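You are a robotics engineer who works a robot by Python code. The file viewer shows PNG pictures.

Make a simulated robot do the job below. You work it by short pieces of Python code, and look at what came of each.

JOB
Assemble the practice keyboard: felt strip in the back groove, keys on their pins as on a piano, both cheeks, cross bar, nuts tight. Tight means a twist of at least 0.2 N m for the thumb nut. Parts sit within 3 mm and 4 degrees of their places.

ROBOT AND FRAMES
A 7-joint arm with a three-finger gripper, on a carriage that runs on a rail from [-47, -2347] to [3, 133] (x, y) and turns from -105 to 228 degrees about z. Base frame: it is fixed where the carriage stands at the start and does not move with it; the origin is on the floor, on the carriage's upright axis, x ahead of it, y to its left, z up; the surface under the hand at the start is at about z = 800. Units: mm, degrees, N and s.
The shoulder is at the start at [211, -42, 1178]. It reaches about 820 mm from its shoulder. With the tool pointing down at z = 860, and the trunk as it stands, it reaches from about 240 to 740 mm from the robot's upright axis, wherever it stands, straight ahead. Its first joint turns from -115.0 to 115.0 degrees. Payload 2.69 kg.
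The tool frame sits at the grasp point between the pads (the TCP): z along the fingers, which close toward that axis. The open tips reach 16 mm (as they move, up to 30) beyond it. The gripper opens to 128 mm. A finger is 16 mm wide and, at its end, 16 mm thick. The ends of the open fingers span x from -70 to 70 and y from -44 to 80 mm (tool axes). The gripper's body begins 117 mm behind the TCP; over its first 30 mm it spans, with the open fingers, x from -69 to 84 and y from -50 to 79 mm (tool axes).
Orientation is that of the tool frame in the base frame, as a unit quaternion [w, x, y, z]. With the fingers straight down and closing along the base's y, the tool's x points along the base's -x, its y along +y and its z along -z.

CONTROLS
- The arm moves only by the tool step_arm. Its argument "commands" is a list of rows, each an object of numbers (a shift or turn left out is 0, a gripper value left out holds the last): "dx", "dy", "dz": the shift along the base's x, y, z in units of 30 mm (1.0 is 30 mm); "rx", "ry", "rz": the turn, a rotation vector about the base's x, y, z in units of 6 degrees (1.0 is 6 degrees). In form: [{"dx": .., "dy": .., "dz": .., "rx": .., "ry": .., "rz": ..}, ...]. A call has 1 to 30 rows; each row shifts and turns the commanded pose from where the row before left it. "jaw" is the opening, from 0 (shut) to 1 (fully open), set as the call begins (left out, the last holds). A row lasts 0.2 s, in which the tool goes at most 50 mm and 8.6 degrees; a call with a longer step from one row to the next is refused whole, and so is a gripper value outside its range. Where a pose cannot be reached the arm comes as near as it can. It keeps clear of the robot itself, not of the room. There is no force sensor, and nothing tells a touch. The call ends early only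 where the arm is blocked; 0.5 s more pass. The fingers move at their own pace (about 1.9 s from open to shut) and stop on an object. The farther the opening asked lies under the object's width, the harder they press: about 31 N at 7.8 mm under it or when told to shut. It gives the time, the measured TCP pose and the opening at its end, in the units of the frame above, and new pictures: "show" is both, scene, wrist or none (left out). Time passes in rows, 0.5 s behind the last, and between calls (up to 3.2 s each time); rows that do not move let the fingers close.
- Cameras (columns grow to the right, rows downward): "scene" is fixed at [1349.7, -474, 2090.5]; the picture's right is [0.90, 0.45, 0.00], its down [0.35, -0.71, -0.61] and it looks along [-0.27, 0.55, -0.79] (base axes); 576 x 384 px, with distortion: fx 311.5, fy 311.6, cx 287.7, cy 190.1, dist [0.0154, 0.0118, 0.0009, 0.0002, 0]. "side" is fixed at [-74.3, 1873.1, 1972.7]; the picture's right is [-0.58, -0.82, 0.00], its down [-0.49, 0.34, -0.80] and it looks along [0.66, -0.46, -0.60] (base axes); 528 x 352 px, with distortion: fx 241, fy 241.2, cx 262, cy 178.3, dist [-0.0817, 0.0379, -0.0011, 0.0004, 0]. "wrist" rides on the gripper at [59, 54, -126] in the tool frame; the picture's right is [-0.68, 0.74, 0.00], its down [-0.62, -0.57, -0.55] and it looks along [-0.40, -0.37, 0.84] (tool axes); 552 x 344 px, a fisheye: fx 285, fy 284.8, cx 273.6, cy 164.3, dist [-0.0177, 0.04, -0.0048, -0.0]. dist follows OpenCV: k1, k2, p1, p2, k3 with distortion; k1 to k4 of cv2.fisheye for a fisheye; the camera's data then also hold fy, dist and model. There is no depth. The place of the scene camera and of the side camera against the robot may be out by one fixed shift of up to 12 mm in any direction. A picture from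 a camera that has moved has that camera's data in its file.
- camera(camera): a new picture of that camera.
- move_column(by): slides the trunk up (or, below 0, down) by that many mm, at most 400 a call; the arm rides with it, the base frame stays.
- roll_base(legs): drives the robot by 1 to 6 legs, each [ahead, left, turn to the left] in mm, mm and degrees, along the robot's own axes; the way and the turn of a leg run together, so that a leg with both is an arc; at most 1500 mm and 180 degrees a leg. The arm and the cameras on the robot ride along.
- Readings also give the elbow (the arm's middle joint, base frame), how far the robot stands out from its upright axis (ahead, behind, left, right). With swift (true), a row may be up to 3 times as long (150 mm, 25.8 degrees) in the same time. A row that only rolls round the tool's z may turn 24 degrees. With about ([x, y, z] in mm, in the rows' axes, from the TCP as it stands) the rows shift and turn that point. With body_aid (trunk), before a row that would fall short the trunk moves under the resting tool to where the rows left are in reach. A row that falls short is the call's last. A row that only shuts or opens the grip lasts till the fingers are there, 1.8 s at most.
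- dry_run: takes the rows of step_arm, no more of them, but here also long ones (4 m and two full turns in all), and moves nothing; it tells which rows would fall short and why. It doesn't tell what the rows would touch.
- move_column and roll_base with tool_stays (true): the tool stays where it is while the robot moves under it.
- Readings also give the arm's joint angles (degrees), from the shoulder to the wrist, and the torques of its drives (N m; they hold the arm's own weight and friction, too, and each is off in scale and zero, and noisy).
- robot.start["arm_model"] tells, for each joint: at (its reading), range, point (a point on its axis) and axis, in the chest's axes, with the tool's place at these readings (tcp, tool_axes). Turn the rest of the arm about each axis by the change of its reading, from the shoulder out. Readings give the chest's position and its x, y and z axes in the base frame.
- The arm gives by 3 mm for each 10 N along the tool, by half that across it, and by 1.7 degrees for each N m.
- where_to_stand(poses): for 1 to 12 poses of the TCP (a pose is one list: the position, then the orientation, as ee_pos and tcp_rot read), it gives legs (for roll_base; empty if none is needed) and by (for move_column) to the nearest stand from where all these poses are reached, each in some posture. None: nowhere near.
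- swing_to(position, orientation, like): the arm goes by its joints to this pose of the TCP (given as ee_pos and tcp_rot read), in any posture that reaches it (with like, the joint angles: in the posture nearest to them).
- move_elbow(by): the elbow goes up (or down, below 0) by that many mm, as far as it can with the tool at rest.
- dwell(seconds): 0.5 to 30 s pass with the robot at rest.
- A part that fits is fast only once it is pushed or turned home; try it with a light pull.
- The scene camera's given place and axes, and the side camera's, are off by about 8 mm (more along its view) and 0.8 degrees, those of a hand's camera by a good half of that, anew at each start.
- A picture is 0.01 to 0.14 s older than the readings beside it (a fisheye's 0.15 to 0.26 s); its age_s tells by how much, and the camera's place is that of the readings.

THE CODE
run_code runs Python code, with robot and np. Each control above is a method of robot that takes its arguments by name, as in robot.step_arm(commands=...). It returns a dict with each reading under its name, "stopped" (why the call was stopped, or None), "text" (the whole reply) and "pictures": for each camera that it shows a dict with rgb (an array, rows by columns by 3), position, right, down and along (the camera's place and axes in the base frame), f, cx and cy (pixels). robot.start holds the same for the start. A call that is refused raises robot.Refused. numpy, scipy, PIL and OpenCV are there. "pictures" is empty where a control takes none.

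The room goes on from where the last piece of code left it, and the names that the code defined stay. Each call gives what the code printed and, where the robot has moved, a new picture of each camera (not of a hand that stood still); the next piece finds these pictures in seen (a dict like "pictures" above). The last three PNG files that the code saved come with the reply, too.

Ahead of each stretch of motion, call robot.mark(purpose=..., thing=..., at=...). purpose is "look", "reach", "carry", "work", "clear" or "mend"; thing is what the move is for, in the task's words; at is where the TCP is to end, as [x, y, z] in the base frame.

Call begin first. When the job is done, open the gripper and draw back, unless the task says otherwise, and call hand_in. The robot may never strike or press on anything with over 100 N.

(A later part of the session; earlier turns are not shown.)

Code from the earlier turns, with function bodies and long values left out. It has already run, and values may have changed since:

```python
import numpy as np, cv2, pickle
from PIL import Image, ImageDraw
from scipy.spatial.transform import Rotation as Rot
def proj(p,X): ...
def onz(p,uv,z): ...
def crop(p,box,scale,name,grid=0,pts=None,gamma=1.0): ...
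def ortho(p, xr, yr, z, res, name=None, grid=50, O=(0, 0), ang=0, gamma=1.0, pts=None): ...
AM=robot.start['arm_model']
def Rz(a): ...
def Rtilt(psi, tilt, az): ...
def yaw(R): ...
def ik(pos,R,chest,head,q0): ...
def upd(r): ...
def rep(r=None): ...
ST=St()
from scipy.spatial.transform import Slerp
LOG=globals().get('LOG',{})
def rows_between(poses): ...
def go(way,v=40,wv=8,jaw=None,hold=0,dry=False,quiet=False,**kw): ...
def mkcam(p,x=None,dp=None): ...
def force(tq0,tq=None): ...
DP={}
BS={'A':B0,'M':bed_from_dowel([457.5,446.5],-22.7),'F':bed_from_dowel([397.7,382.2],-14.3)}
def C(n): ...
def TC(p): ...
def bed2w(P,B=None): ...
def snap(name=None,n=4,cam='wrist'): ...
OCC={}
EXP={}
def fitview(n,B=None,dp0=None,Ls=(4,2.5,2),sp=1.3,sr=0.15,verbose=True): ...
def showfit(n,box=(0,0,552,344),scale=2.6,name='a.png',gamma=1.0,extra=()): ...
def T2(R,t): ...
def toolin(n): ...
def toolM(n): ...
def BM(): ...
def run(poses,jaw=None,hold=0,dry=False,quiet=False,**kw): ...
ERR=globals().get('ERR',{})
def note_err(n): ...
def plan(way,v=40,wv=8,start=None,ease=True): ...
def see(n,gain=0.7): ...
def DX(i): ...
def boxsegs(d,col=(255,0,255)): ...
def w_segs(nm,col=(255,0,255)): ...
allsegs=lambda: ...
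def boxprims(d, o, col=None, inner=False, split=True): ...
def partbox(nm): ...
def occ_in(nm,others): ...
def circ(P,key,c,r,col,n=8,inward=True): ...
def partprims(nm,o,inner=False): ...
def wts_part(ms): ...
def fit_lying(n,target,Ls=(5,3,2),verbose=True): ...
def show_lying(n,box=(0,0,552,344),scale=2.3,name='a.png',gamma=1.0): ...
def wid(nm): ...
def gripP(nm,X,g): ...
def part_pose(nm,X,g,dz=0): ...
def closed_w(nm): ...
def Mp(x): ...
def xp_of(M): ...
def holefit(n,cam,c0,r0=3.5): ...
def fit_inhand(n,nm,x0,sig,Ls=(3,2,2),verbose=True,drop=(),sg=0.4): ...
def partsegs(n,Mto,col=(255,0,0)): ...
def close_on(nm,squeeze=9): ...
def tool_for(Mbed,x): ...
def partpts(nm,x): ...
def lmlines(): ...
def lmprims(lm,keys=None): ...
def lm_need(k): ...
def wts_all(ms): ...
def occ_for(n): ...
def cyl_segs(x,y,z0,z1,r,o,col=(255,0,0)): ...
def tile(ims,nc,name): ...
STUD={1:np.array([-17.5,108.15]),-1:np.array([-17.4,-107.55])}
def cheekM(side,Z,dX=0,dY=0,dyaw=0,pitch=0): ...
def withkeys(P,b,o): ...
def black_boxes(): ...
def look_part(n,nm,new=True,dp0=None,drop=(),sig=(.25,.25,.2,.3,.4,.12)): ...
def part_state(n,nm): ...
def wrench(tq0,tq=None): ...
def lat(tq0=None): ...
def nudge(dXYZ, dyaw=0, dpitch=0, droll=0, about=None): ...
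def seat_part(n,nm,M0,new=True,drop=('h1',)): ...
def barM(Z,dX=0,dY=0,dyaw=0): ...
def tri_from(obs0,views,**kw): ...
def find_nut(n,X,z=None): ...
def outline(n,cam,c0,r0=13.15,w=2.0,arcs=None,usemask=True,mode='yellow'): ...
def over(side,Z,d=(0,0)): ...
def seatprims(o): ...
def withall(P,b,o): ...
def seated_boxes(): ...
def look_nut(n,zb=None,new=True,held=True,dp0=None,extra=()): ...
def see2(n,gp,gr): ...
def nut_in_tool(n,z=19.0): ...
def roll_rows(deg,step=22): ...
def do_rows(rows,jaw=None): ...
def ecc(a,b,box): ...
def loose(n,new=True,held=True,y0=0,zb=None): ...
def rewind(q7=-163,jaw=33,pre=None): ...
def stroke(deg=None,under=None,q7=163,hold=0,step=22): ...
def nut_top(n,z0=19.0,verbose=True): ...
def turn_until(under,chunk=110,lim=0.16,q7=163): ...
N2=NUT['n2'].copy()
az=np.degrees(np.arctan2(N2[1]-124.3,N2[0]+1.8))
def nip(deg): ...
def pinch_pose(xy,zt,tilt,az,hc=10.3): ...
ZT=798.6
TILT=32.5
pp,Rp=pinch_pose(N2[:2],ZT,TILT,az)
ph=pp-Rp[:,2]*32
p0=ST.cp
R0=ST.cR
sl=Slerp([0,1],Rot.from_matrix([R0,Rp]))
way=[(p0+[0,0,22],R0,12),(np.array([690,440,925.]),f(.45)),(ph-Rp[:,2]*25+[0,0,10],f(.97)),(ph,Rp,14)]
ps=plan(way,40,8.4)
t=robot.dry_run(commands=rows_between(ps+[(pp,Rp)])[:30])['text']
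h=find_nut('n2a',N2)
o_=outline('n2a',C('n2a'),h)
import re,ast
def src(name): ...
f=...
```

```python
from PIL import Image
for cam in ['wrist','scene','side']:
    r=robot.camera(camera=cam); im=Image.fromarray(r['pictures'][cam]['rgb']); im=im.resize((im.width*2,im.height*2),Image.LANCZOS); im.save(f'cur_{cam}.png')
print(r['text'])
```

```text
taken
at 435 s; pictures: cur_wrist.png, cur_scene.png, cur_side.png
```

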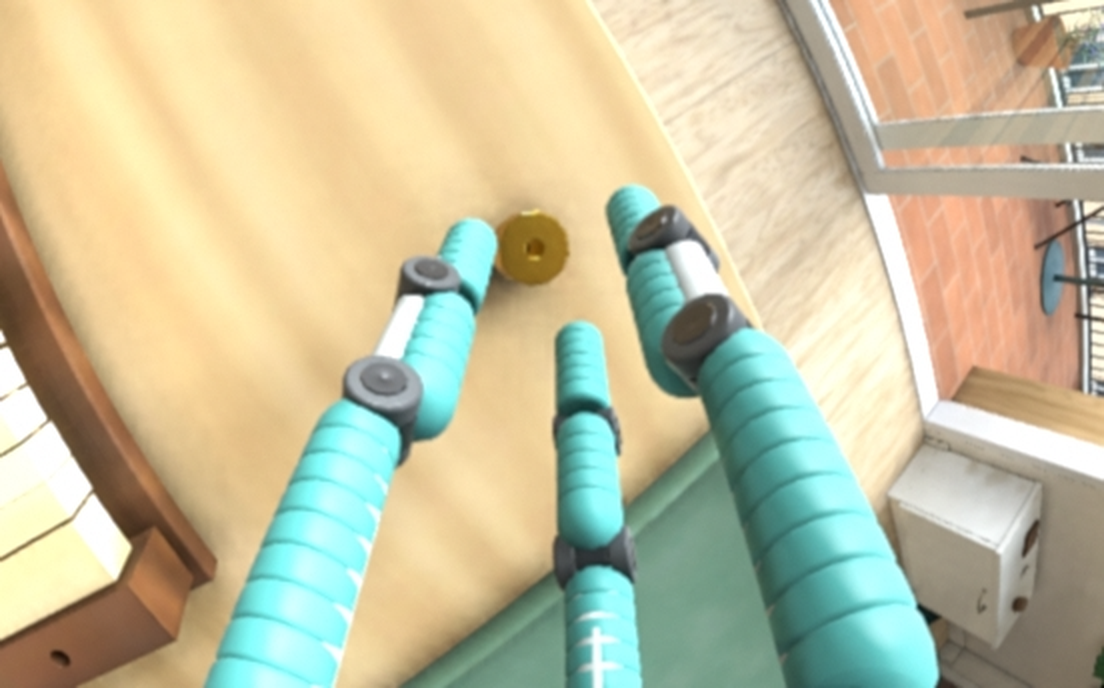

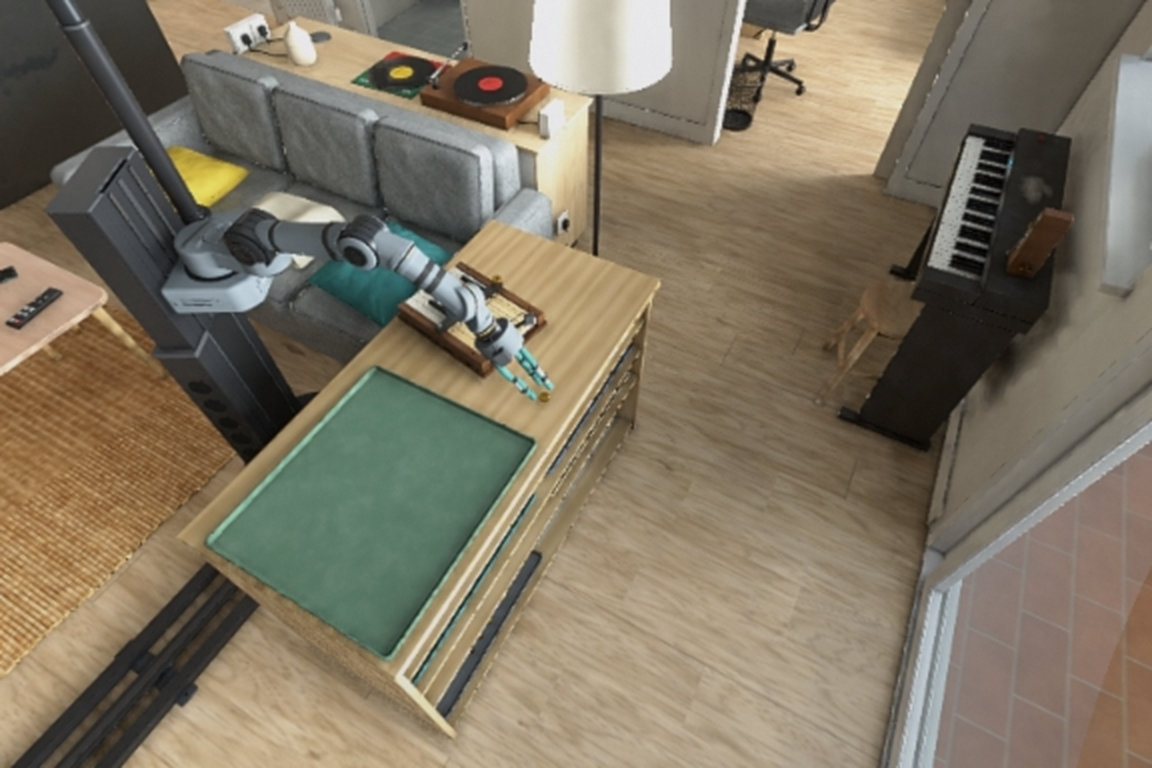

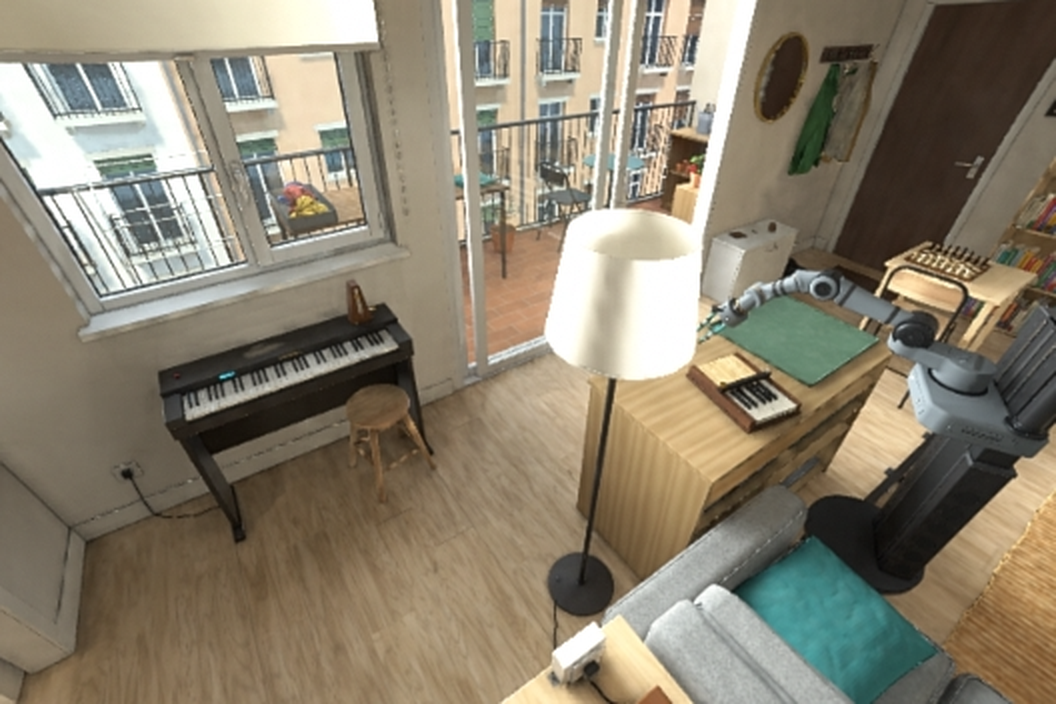

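```python
for f in ['go','run','_plan0','plan','cmd_apply','rows_between','rep','upd','toolM','mkcam']:
    s=src(f); print(f,s[0] if s else None); print(s[1] if s else '')
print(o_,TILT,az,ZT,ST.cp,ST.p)
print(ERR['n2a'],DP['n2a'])
```

```text
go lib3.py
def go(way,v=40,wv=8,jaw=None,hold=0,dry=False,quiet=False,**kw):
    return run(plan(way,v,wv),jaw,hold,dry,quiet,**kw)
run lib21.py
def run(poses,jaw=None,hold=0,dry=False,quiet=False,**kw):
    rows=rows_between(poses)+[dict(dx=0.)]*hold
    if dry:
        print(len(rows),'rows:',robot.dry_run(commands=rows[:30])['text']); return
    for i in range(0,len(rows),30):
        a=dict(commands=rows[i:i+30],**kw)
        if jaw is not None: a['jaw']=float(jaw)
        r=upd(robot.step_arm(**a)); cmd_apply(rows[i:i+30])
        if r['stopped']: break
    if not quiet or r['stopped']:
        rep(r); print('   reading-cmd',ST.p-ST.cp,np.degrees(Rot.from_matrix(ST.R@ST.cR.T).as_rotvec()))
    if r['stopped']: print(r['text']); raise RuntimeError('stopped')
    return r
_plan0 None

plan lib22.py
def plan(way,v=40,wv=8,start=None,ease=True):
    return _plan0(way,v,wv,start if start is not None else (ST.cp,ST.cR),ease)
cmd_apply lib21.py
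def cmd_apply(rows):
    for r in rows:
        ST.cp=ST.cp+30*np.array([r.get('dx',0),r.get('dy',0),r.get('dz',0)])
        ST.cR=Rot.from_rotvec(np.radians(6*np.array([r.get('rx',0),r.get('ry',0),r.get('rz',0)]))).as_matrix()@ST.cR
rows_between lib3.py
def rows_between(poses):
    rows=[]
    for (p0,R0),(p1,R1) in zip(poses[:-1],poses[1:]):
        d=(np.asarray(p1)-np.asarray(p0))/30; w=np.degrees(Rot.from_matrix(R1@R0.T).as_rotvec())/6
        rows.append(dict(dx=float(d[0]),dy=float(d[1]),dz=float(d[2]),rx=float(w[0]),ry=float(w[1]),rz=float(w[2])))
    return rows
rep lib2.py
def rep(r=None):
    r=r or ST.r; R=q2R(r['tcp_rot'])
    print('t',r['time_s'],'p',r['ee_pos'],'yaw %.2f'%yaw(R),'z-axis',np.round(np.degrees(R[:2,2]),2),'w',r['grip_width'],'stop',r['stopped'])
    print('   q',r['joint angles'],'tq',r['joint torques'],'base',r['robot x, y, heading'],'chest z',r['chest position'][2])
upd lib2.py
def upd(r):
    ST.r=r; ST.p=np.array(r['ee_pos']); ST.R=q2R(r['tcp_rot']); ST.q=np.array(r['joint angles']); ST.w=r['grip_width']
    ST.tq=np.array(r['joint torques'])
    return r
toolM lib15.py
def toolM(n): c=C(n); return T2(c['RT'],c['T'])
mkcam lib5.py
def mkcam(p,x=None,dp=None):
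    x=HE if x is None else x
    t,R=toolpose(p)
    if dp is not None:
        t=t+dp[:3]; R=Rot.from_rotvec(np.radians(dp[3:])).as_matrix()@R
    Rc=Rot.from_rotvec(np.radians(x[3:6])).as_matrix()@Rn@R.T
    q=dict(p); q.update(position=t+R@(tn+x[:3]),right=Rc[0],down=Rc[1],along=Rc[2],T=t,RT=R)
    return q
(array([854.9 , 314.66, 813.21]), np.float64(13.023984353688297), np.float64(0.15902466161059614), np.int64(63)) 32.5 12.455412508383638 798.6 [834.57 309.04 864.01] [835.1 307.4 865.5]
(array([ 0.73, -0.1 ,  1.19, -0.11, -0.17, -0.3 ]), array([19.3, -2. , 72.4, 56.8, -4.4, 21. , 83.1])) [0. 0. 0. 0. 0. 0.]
at 435 s; pictures: none, as the robot has not moved
```

```python
see('n2a',0.7)
xy=o_[0][:2].copy()
pp,Rp=pinch_pose(xy,ZT,TILT,az)
print(pp,ST.cp,Rp.T@(pp-ST.cp))
tq_h=ST.tq.copy()
robot.mark(purpose='reach',thing='second thumb nut',at=[float(x) for x in pp])
go([(pp+np.array([0,0,1.0]),Rp)],v=12,hold=1)
print(force(tq_h))
snap('n2b'); DP['n2b']=np.zeros(6); note_err('n2b')
o2=outline('n2b',C('n2b'),o_[0]); print(o2)
M=toolM('n2b'); print('nut pinch point in tool',np.linalg.inv(M)@np.r_[o2[0][:2],ZT+10.3,1])
crop(LOG['n2b'],(190,70,370,220),6,'a.png')
```

```text
seen-cmd [ 0.73 -0.1   1.19 -0.11 -0.17 -0.3 ]
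[851.48 313.91 837.02] [835.08 308.97 864.84] [ 1.29 -0.54 32.64]
t 435.6 p [852.5, 311.2, 837.2] yaw 102.22 z-axis [30.16  6.37] w 40.6 stop None
   q [18.6, -1.2, 82.7, 39.8, -6.6, 29.0, 81.0] tq [-0.91, 1.56, -20.53, -6.98, 0.02, -1.17, -0.14] base [-1.8, 124.3, 28.7] chest z 1166.9
   reading-cmd [ 1.02 -2.71 -0.82] [-0.17 -0.08 -0.24]
[-0.03  0.09  0.74]
  seen-cmd [ 1.34 -0.65 -0.18 -0.12 -0.07 -0.24]
(array([855.14, 314.29, 813.21]), np.float64(12.95200361186467), np.float64(0.22433264881702364), np.int64(62))
nut pinch point in tool [  0.59 -13.47  25.73   1.  ]
at 436 s; pictures: scene, wrist, side, a.png
```

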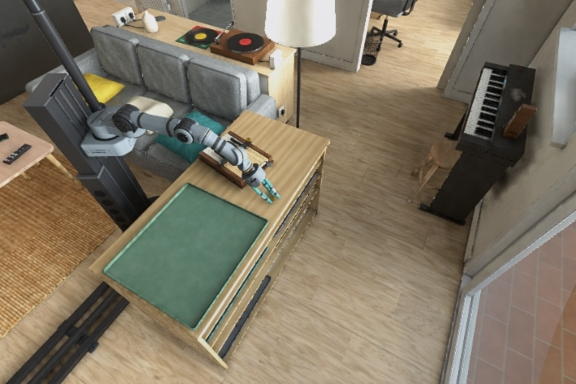

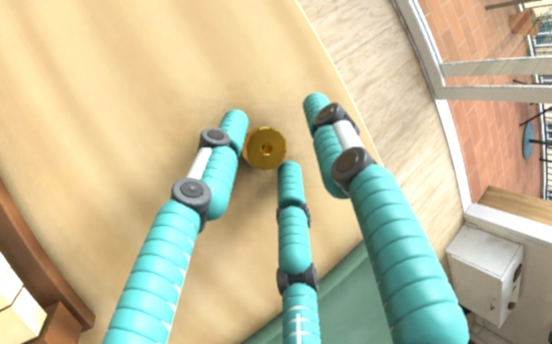

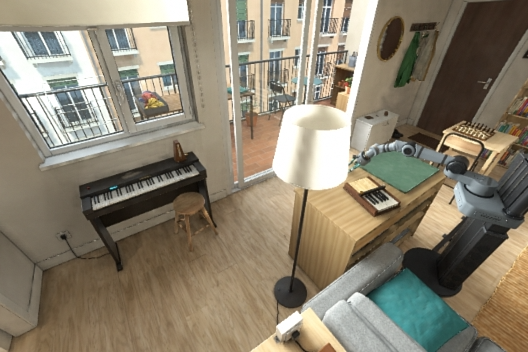

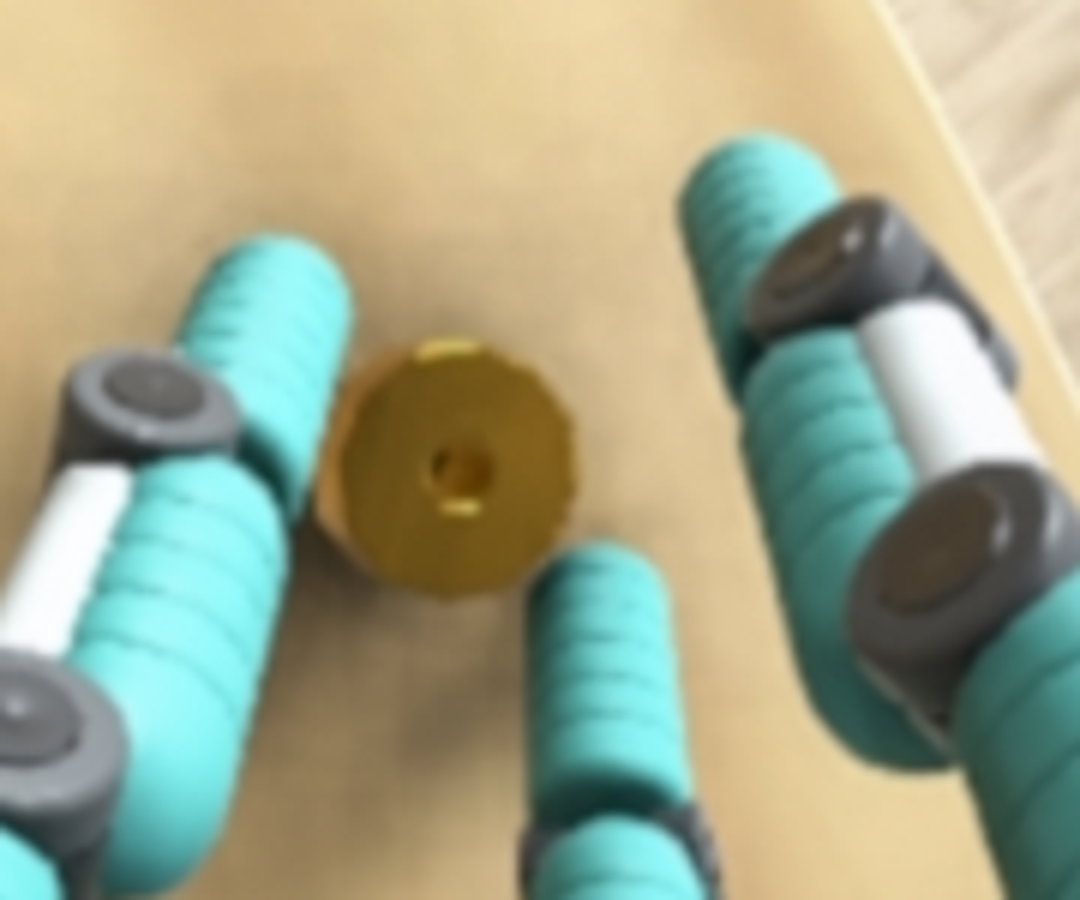

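```python
tq_a=ST.tq.copy()
d=ST.cR@np.array([0.59,-1.32,1.3]); print(d)
go([(ST.cp+d,ST.cR)],v=3,hold=1,quiet=True)
print('F',force(tq_a),ST.p)
snap('n2c'); DP['n2c']=np.zeros(6); note_err('n2c')
o2=outline('n2c',C('n2c'),o2[0]); print(o2)
M=toolM('n2c'); print('nut pinch point in tool',np.linalg.inv(M)@np.r_[o2[0][:2],ZT+10.3,1])
if abs(force(tq_a)[2])<3:
    do_rows([dict(dx=0.)],24.5/128); rep(); print('F',force(tq_a))
    snap('n2d'); DP['n2d']=np.zeros(6); note_err('n2d')
    o3=outline('n2d',C('n2d'),o2[0]); print(o3)
    M=toolM('n2d'); print('nut pinch point in tool',np.linalg.inv(M)@np.r_[o3[0][:2],ZT+10.3,1])
    crop(LOG['n2d'],(190,70,370,220),6,'a.png')
```

```text
[-0.53  0.49 -1.81]
F [ 0.12  0.64 -2.3 ] [852.5 311.6 836.8]
  seen-cmd [-0.5  -1.06  0.98 -0.07 -0.24 -0.32]
(array([852.24, 314.36, 813.21]), np.float64(13.008310088472324), np.float64(0.17265943953283447), np.int64(60))
nut pinch point in tool [  0.69 -13.64  24.87   1.  ]
t 441.3 p [850.8, 312.4, 836.2] yaw 102.72 z-axis [30.23  6.67] w 31.3 stop None
   q [18.9, -1.5, 82.6, 40.5, -5.7, 28.0, 80.4] tq [-0.66, 1.87, -18.98, -6.39, -0.14, -0.83, -0.13] base [-1.8, 124.3, 28.7] chest z 1166.3
F [-0.21 -0.56 -1.83]
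  seen-cmd [ 0.18 -0.9   0.05 -0.09 -0.32  0.21]
(array([854.4 , 314.08, 813.21]), np.float64(12.88054122464367), np.float64(0.17689975610351993), np.int64(43))
nut pinch point in tool [ -0.07 -12.03  24.8    1.  ]
at 442 s; pictures: scene, wrist, side, a.png
```

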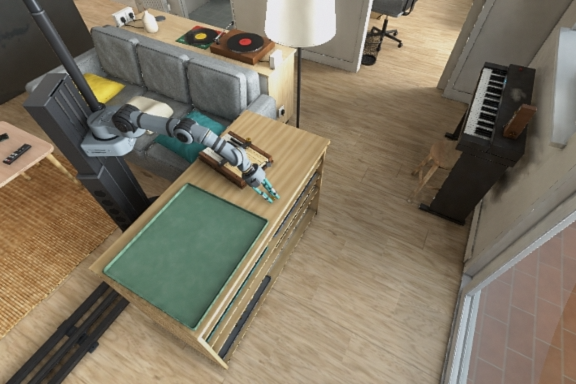

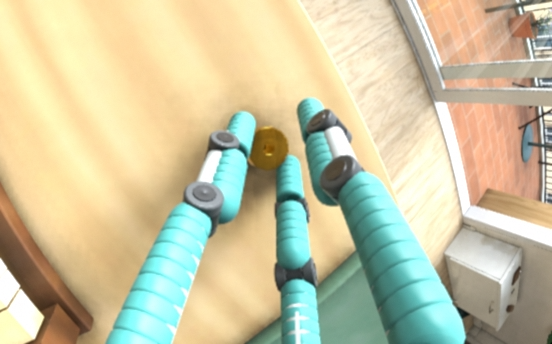

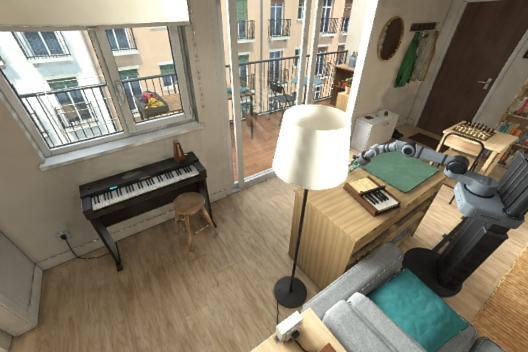

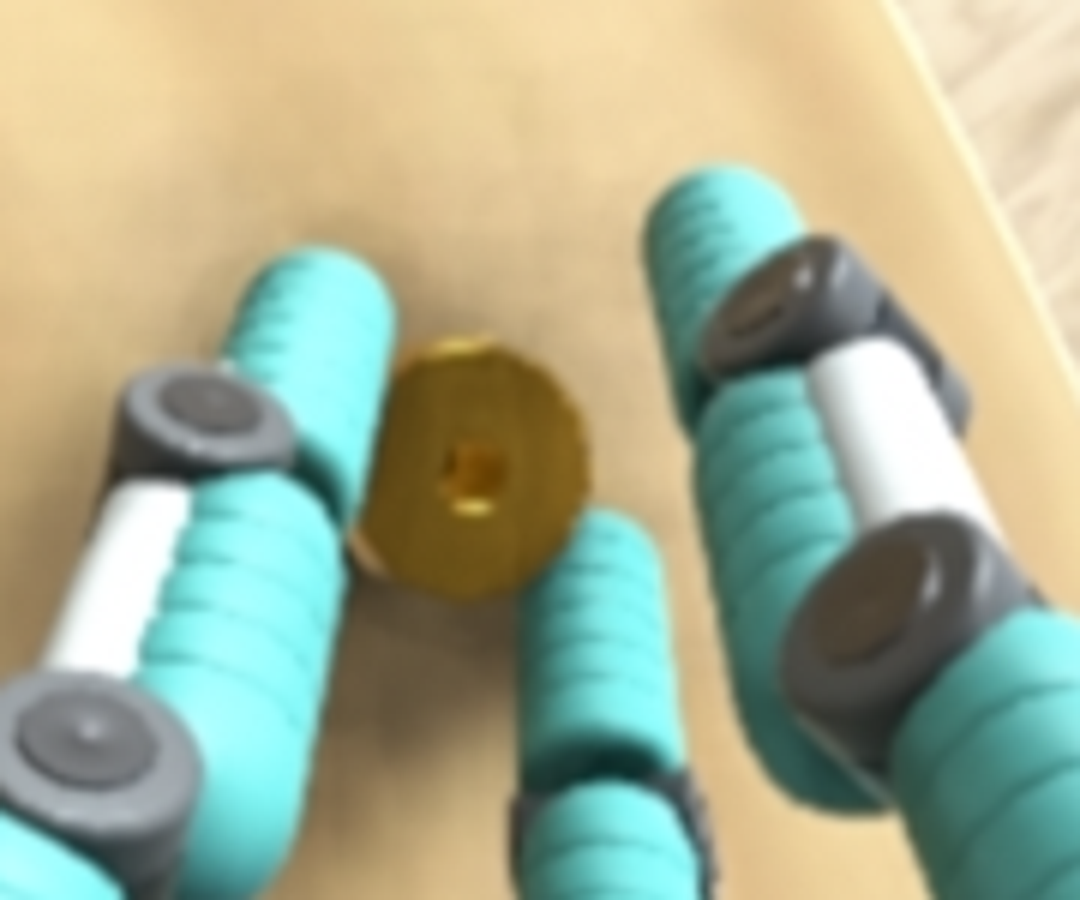

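```python
tgt=bed2w(np.r_[STUD[-1],110.])
robot.mark(purpose='carry',thing='second thumb nut',at=[float(x) for x in tgt])
go([(ST.cp+np.array([-1.5,0,9.]),ST.cR)],v=4,hold=1)
snap('n2e'); DP['n2e']=np.zeros(6); note_err('n2e')
a=crop(LOG['n2d'],(235,115,305,185),10,None); b=crop(LOG['n2e'],(235,115,305,185),10,None)
im=Image.new('RGB',(1400,700)); im.paste(a,(0,0)); im.paste(b,(700,0)); im.save('a.png')
Md=toolM('n2d'); NT=np.linalg.inv(Md)@T2(np.eye(3),o3[0]); print('nut top frame in tool\n',NT)
Me=toolM('n2e'); c0=(Me@NT)[:3,3]; o4=outline('n2e',C('n2e'),c0); print(c0,o4)
```

```text
t 443.4 p [850.2, 313.8, 845.8] yaw 102.70 z-axis [30.17  6.59] w 31.3 stop None
   q [18.9, -1.5, 80.5, 43.1, -5.6, 27.5, 80.6] tq [-1.14, 1.63, -20.46, -7.44, -0.08, -1.22, -0.11] base [-1.8, 124.3, 28.7] chest z 1167.1
   reading-cmd [ 0.75 -0.59  0.59] [-0.22 -0.16  0.25]
  seen-cmd [ 1.07 -0.91 -0.61 -0.15 -0.3   0.26]
nut top frame in tool
 [[-0.22  0.98 -0.   -0.08]
 [ 0.82  0.19  0.54 -9.7 ]
 [ 0.53  0.12 -0.84 21.18]
 [ 0.    0.    0.    1.  ]]
[853.78 314.04 821.55] (array([853.81, 314.05, 821.55]), np.float64(12.891522931811867), np.float64(0.150594205000532), np.int64(42))
at 444 s; pictures: scene, wrist, side, a.png
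```

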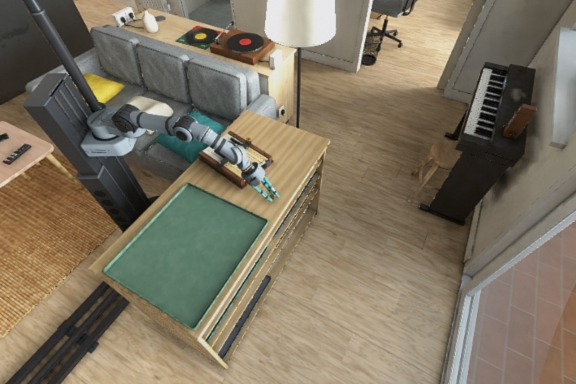

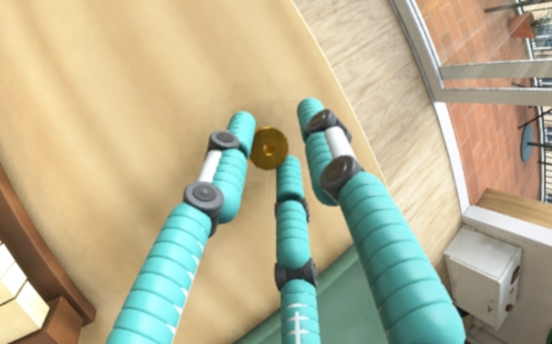

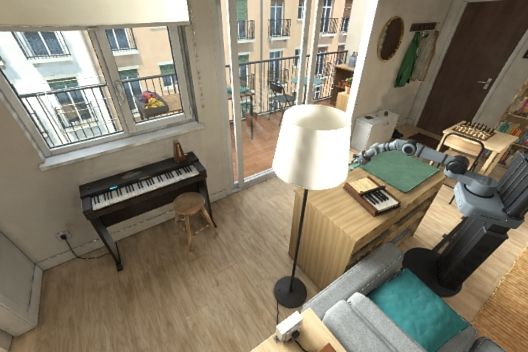

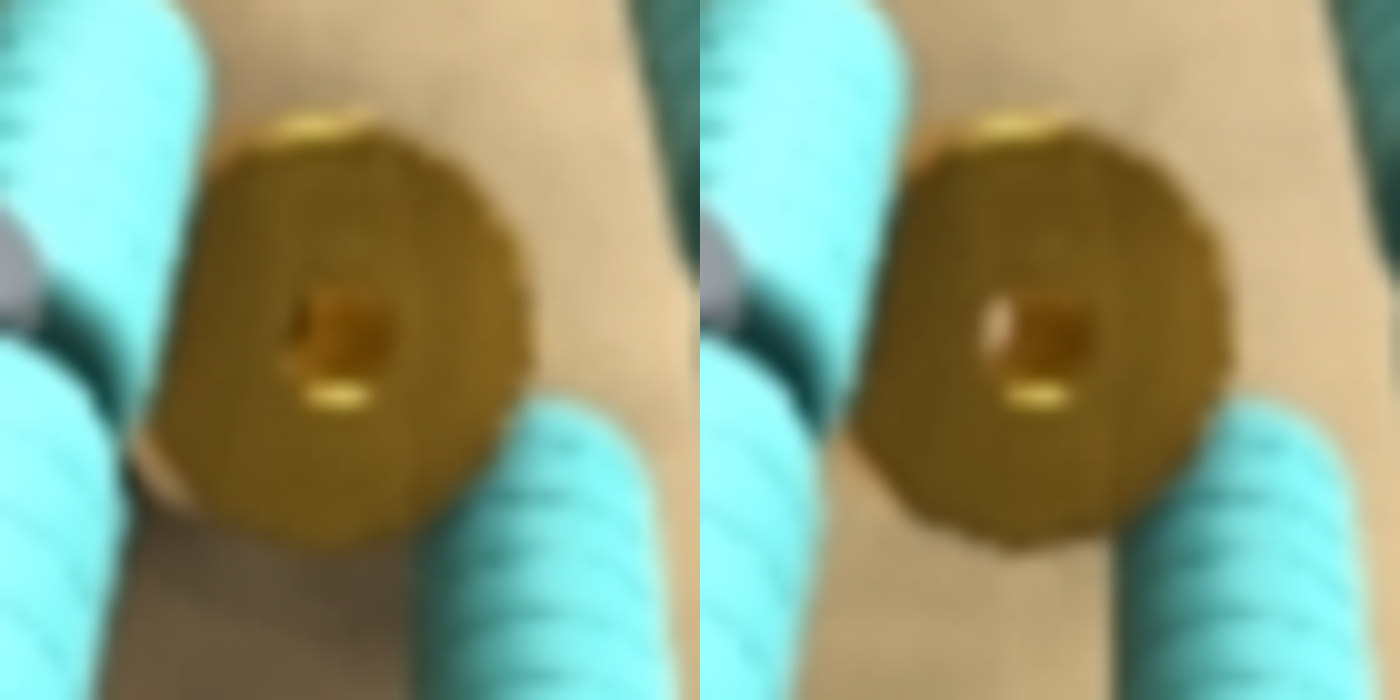

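```python
c=C('n2e'); Mn=Me@NT
a=np.arange(0,361,6)*np.pi/180
def circ(M,r,z): return (M@np.c_[r*np.cos(a),r*np.sin(a),z+0*a,1+0*a].T).T[:,:3]
box=(252,132,286,166); s=24
im=crop(LOG['n2e'],box,s,None); d=ImageDraw.Draw(im)
for r_,z_,col in ((3.2,0,(255,0,0)),(3.2,-14.5,(0,255,0))):
    uv=proj(c,circ(Mn,r_,z_)); d.line([((u+.5-box[0])*s,(v+.5-box[1])*s) for u,v in uv],fill=col)
im.save('a.png')
# sliver centroid
df=LOG['n2e']['rgb'].astype(float)[...,2]-LOG['n2d']['rgb'].astype(float)[...,2]
w=np.clip(df[142:155,260:270]-8,0,None); vv,uu=np.mgrid[142:155,260:270]; cu=np.array([(w*uu).sum(),(w*vv).sum()])/w.sum()
top=proj(c,Mn[:3,3]); bot=proj(c,(Mn@[0,0,-14.5,1])[:3]); print('top',top,'bot',bot,'mid',(top+bot)/2,'sliver',cu,'area px',w.sum()/120)
print('sliver mid-plane pt in nut frame',np.linalg.inv(Mn)@np.r_[onz(c,cu,Mn[2,3]-7.25),1])
print('cam in nut',np.linalg.inv(Mn)@np.r_[c['position'],1])
# IK at the stud
S=bed2w(np.r_[STUD[-1],63.]); print(S)
chest=np.array(ST.r['chest position']); head=ST.r['robot x, y, heading'][2]
Rlev=Md[:3,:3]
und=(NT@[0,0,-14.5,1])[:3]
for dz_ in (-90,-60,-30,0,20,40,60,80):
    R=Rz(dz_)@Rlev; p=S-R@und
    q,e=ik(p,R,chest,head,ST.q+np.array([0,0,0,40,0,-20,0])); print(dz_,p.round(0),q.round(0),round(e,2))
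print(AM['range'])
```

```text
top [268.68 148.84] bot [260.29 146.31] mid [264.48 147.57] sliver [264.38 147.06] area px 7.908333333333333
sliver mid-plane pt in nut frame [ 0.2   0.22 -7.25  1.  ]
cam in nut [-40.68  54.41 158.41   1.  ]
[523.58 347.72 877.16]
-90 [523. 351. 915.] [-14.   6.  50.  97. 160. -64.  69.] 0.0
-60 [521. 350. 915.] [-17.   8.  41. 121. 123. -41.  68.] 0.0
-30 [520. 349. 915.] [-15.  11.  36. 141.  64. -35.  93.] 0.0
0 [520. 347. 915.] [ 25. -40.  34. 147.  40. -40. 101.] 0.0
20 [521. 346. 915.] [ 34. -40.  34. 147.  12. -40. 100.] 0.0
40 [521. 345. 915.] [ 25. -12.  35. 146. -26. -38.  99.] 0.0
60 [522. 345. 915.] [ 31. -14.  37. 134. -65. -34. 114.] 0.0
80 [524. 344. 915.] [  31.  -10.   41.  121. -101.  -41.  133.] 0.0
[[-112.0, 112.0], [-135.0, 135.0], [-18.0, 155.0], [2.0, 147.0], [-164.0, 164.0], [-164.0, 164.0], [-172.0, 172.0]]
at 444 s; pictures: a.png
```

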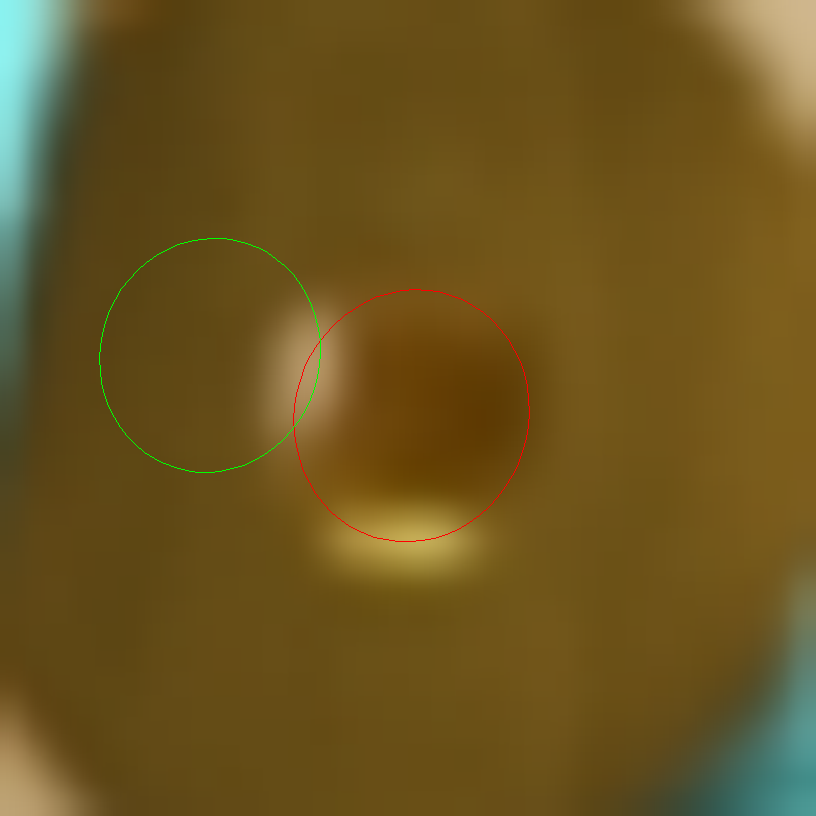

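```python
NT0=NT.copy()
def n2pose(Z,dz_,d=(0,0)):
    R=Rz(dz_)@Rlev; return bed2w(np.r_[STUD[-1]+np.array(d),Z])-R@und,R
for dz_ in (40,55,70,85):
    p1,R1=n2pose(92,dz_)
    way=[(np.array([790,305,885.]),Rz(dz_*.2)@Rlev),(np.array([640,315,938.]),Rz(dz_*.75)@Rlev),(p1,R1)]
    P=plan(way,v=30,wv=7); P2=P+[n2pose(75,dz_),n2pose(62,dz_)]
    rows=rows_between(P2); r=robot.dry_run(commands=rows); print(dz_,len(rows),r['text'])
    q=ST.q.copy(); qs=[]
    for p,R in P2[1:]:
        q,e=ik(p,R,chest,head,q); qs.append(q)
    print(np.array(qs)[::2].round(0))
```

```text
40 16 every row is in reach
[[  21.   -4.   75.   54.   -2.   22.   79.]
 [  37.  -24.   63.   75.   12.   12.   68.]
 [  57.  -49.   57.   82.   22.   10.   56.]
 [  73.  -69.   54.   84.   29.   13.   45.]
 [  86.  -84.   51.   86.   35.   16.   34.]
 [  97.  -98.   49.   90.   41.   15.   27.]
 [ 106. -110.   48.   92.   46.   15.   21.]
 [ 111. -115.   51.   90.   49.   15.   17.]]
55 16 every row is in reach
[[  22.   -5.   75.   53.   -1.   22.   77.]
 [  41.  -29.   64.   72.   15.   14.   61.]
 [  62.  -53.   60.   76.   27.   16.   44.]
 [  77.  -70.   57.   78.   34.   22.   27.]
 [  87.  -81.   53.   81.   38.   27.   13.]
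 [  95.  -93.   51.   85.   43.   28.    5.]
 [ 102. -102.   49.   89.   47.   28.   -2.]
 [ 105. -105.   52.   88.   50.   28.   -6.]]
70 16 every row is in reach
[[ 23.  -6.  75.  53.   0.  22.  76.]
 [ 45. -33.  65.  69.  18.  17.  55.]
 [ 64. -54.  62.  71.  30.  22.  33.]
 [ 76. -67.  59.  73.  35.  30.  14.]
 [ 84. -75.  55.  76.  36.  38.  -2.]
 [ 90. -84.  53.  81.  39.  40. -10.]
 [ 95. -91.  50.  86.  41.  41. -18.]
 [ 96. -93.  53.  86.  43.  40. -21.]]
85 17 every row is in reach
[[ 23.  -7.  75.  53.   1.  22.  75.]
 [ 48. -35.  66.  66.  21.  20.  49.]
 [ 63. -52.  64.  67.  30.  27.  27.]
 [ 72. -60.  62.  68.  33.  36.   9.]
 [ 77. -65.  59.  70.  32.  45.  -7.]
 [ 81. -70.  56.  73.  31.  51. -18.]
 [ 85. -77.  54.  79.  32.  53. -27.]
 [ 87. -81.  52.  82.  32.  54. -32.]
 [ 87. -82.  56.  81.  35.  51. -34.]]
at 452 s; pictures: scene, wrist, side
```

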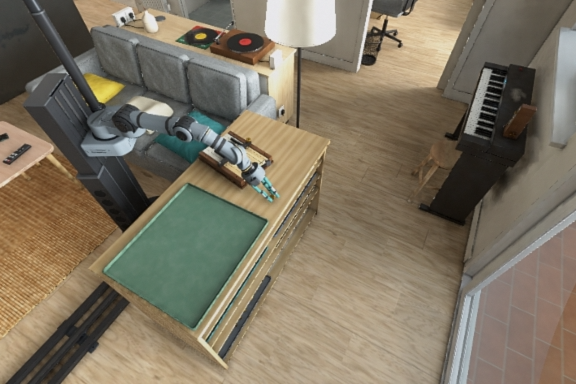

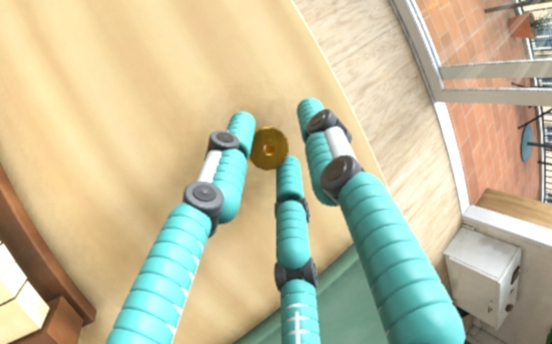

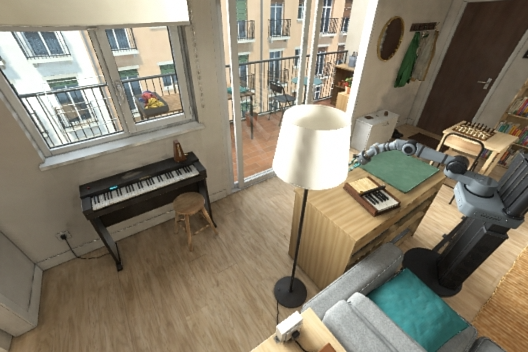

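```python
DZ=70
p1,R1=n2pose(92,DZ)
robot.mark(purpose='carry',thing='second thumb nut',at=[float(x) for x in n2pose(63,DZ)[0]])
way=[(np.array([790,305,885.]),Rz(DZ*.2)@Rlev),(np.array([640,315,938.]),Rz(DZ*.75)@Rlev),(p1,R1)]
go(way,v=26,wv=6,hold=2)
snap('n2f'); DP['n2f']=np.zeros(6); note_err('n2f')
crop(LOG['n2f'],(0,0,552,344),2,'a.png')
crop(LOG['n2f'],(215,100,325,200),9,'b.png')
```

```text
t 455.7 p [524.5, 344.1, 943.2] yaw 172.69 z-axis [ 4.36 30.98] w 31.3 stop None
   q [96.7, -93.2, 50.7, 86.2, 41.7, 41.0, -20.0] tq [-1.53, 1.95, -17.25, -6.42, 0.51, 0.31, -0.15] base [-1.8, 124.3, 28.7] chest z 1169.6
   reading-cmd [ 1.49 -0.34 -0.51] [ 0.25 -0.34  0.02]
  seen-cmd [ 0.49 -1.12  0.34  0.3  -0.29  0.11]
at 456 s; pictures: scene, wrist, side, a.png, b.png
```

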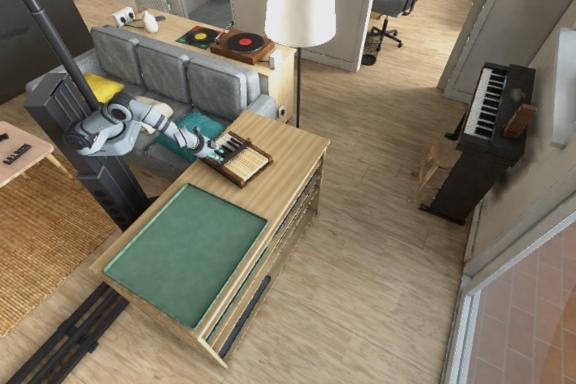

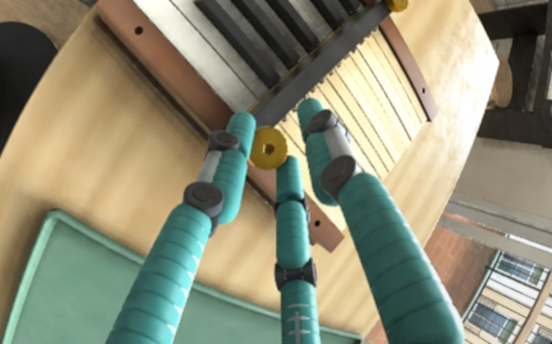

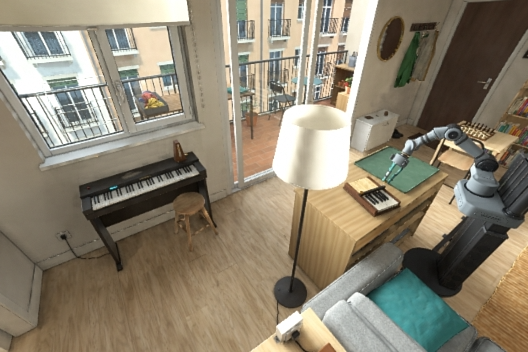

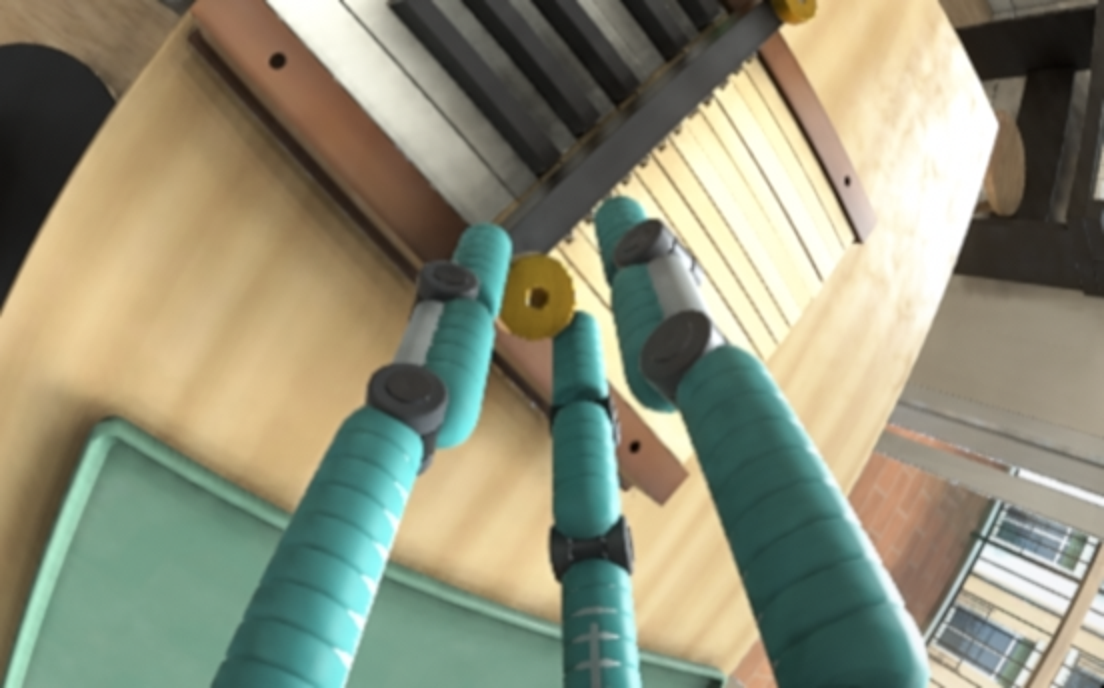

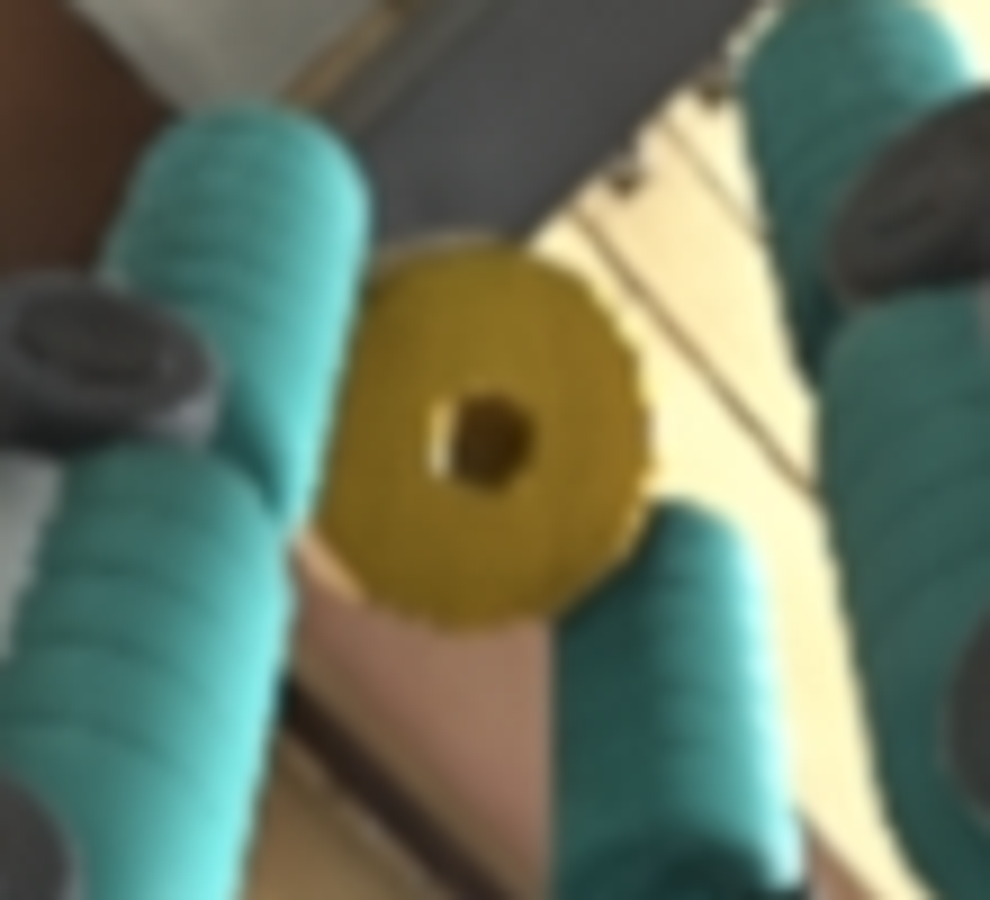

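```python
def look2(n,new=True,dp0=None,Lss=((5,3,2),(2,2)),sr=0.3):
    if new: snap(n)
    EXP[n]=withall; d=np.zeros(6) if dp0 is None else dp0
    for Ls in Lss:
        c=mkcam(LOG[n],None,d); M=np.linalg.inv(BM())@T2(c['RT'],c['T'])@NT
        OCC[n]=seated_boxes()+[(M[:3,:3],M[:3,3],(-14,-14,-15.5),(14,14,1))]
        d=fitview(n,dp0=d,Ls=Ls,sp=1.5,sr=sr,verbose=(len(Ls)==2))
    Mt=toolM(n)@NT; o=outline(n,C(n),Mt[:3,3]); sh=o[0]-Mt[:3,3]
    M=toolin(n)@NT; h=(M@[0,0,-14.5,1])[:3]
    print('   nut underside dX %.2f dY %.2f Z %.2f'%(*(h[:2]-STUD[-1]),h[2]),'tilt',np.degrees(M[:2,2]).round(2),'outline shift (bed)',(Rz(BS['F'][3]).T@sh).round(2),'r %.2f'%o[1]); return h
h=look2('n2f',new=False)
print(src('showfit')[1]); print(src('resid')[1])
showfit('n2f')
```

```text
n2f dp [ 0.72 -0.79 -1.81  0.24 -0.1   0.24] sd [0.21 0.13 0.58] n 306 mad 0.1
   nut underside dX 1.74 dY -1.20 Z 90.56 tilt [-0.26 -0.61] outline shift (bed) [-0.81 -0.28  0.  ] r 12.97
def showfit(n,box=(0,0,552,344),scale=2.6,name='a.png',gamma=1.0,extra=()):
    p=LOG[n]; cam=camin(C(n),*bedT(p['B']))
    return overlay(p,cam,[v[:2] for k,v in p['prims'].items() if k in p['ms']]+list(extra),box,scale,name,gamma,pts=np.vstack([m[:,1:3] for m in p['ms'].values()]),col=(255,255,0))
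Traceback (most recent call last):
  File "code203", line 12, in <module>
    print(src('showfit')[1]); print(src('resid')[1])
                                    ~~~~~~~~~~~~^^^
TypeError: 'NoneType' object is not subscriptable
at 456 s; pictures: none, as the robot has not moved
```

```python
showfit('n2f')
def nutdraw(n,name,box=(238,118,298,178),s=15,M=None):
    c=C(n); Mn=toolM(n)@NT if M is None else M
    im=crop(LOG[n],box,s,None); d=ImageDraw.Draw(im)
    for r_,z_,col in ((3.2,0,(255,0,0)),(3.2,-14.5,(0,255,0)),(13,0,(255,0,0)),(13,-14.5,(0,255,0))):
        uv=proj(c,circ(Mn,r_,z_)); d.line([((u+.5-box[0])*s,(v+.5-box[1])*s) for u,v in uv],fill=col)
    if name: im.save(name)
    return im
a_=nutdraw('n2e',None,s=12); b_=nutdraw('n2f',None,s=12)
im=Image.new('RGB',(1440,720)); im.paste(a_,(0,0)); im.paste(b_,(720,0)); im.save('b.png')
```

```text
at 456 s; pictures: a.png, b.png
```

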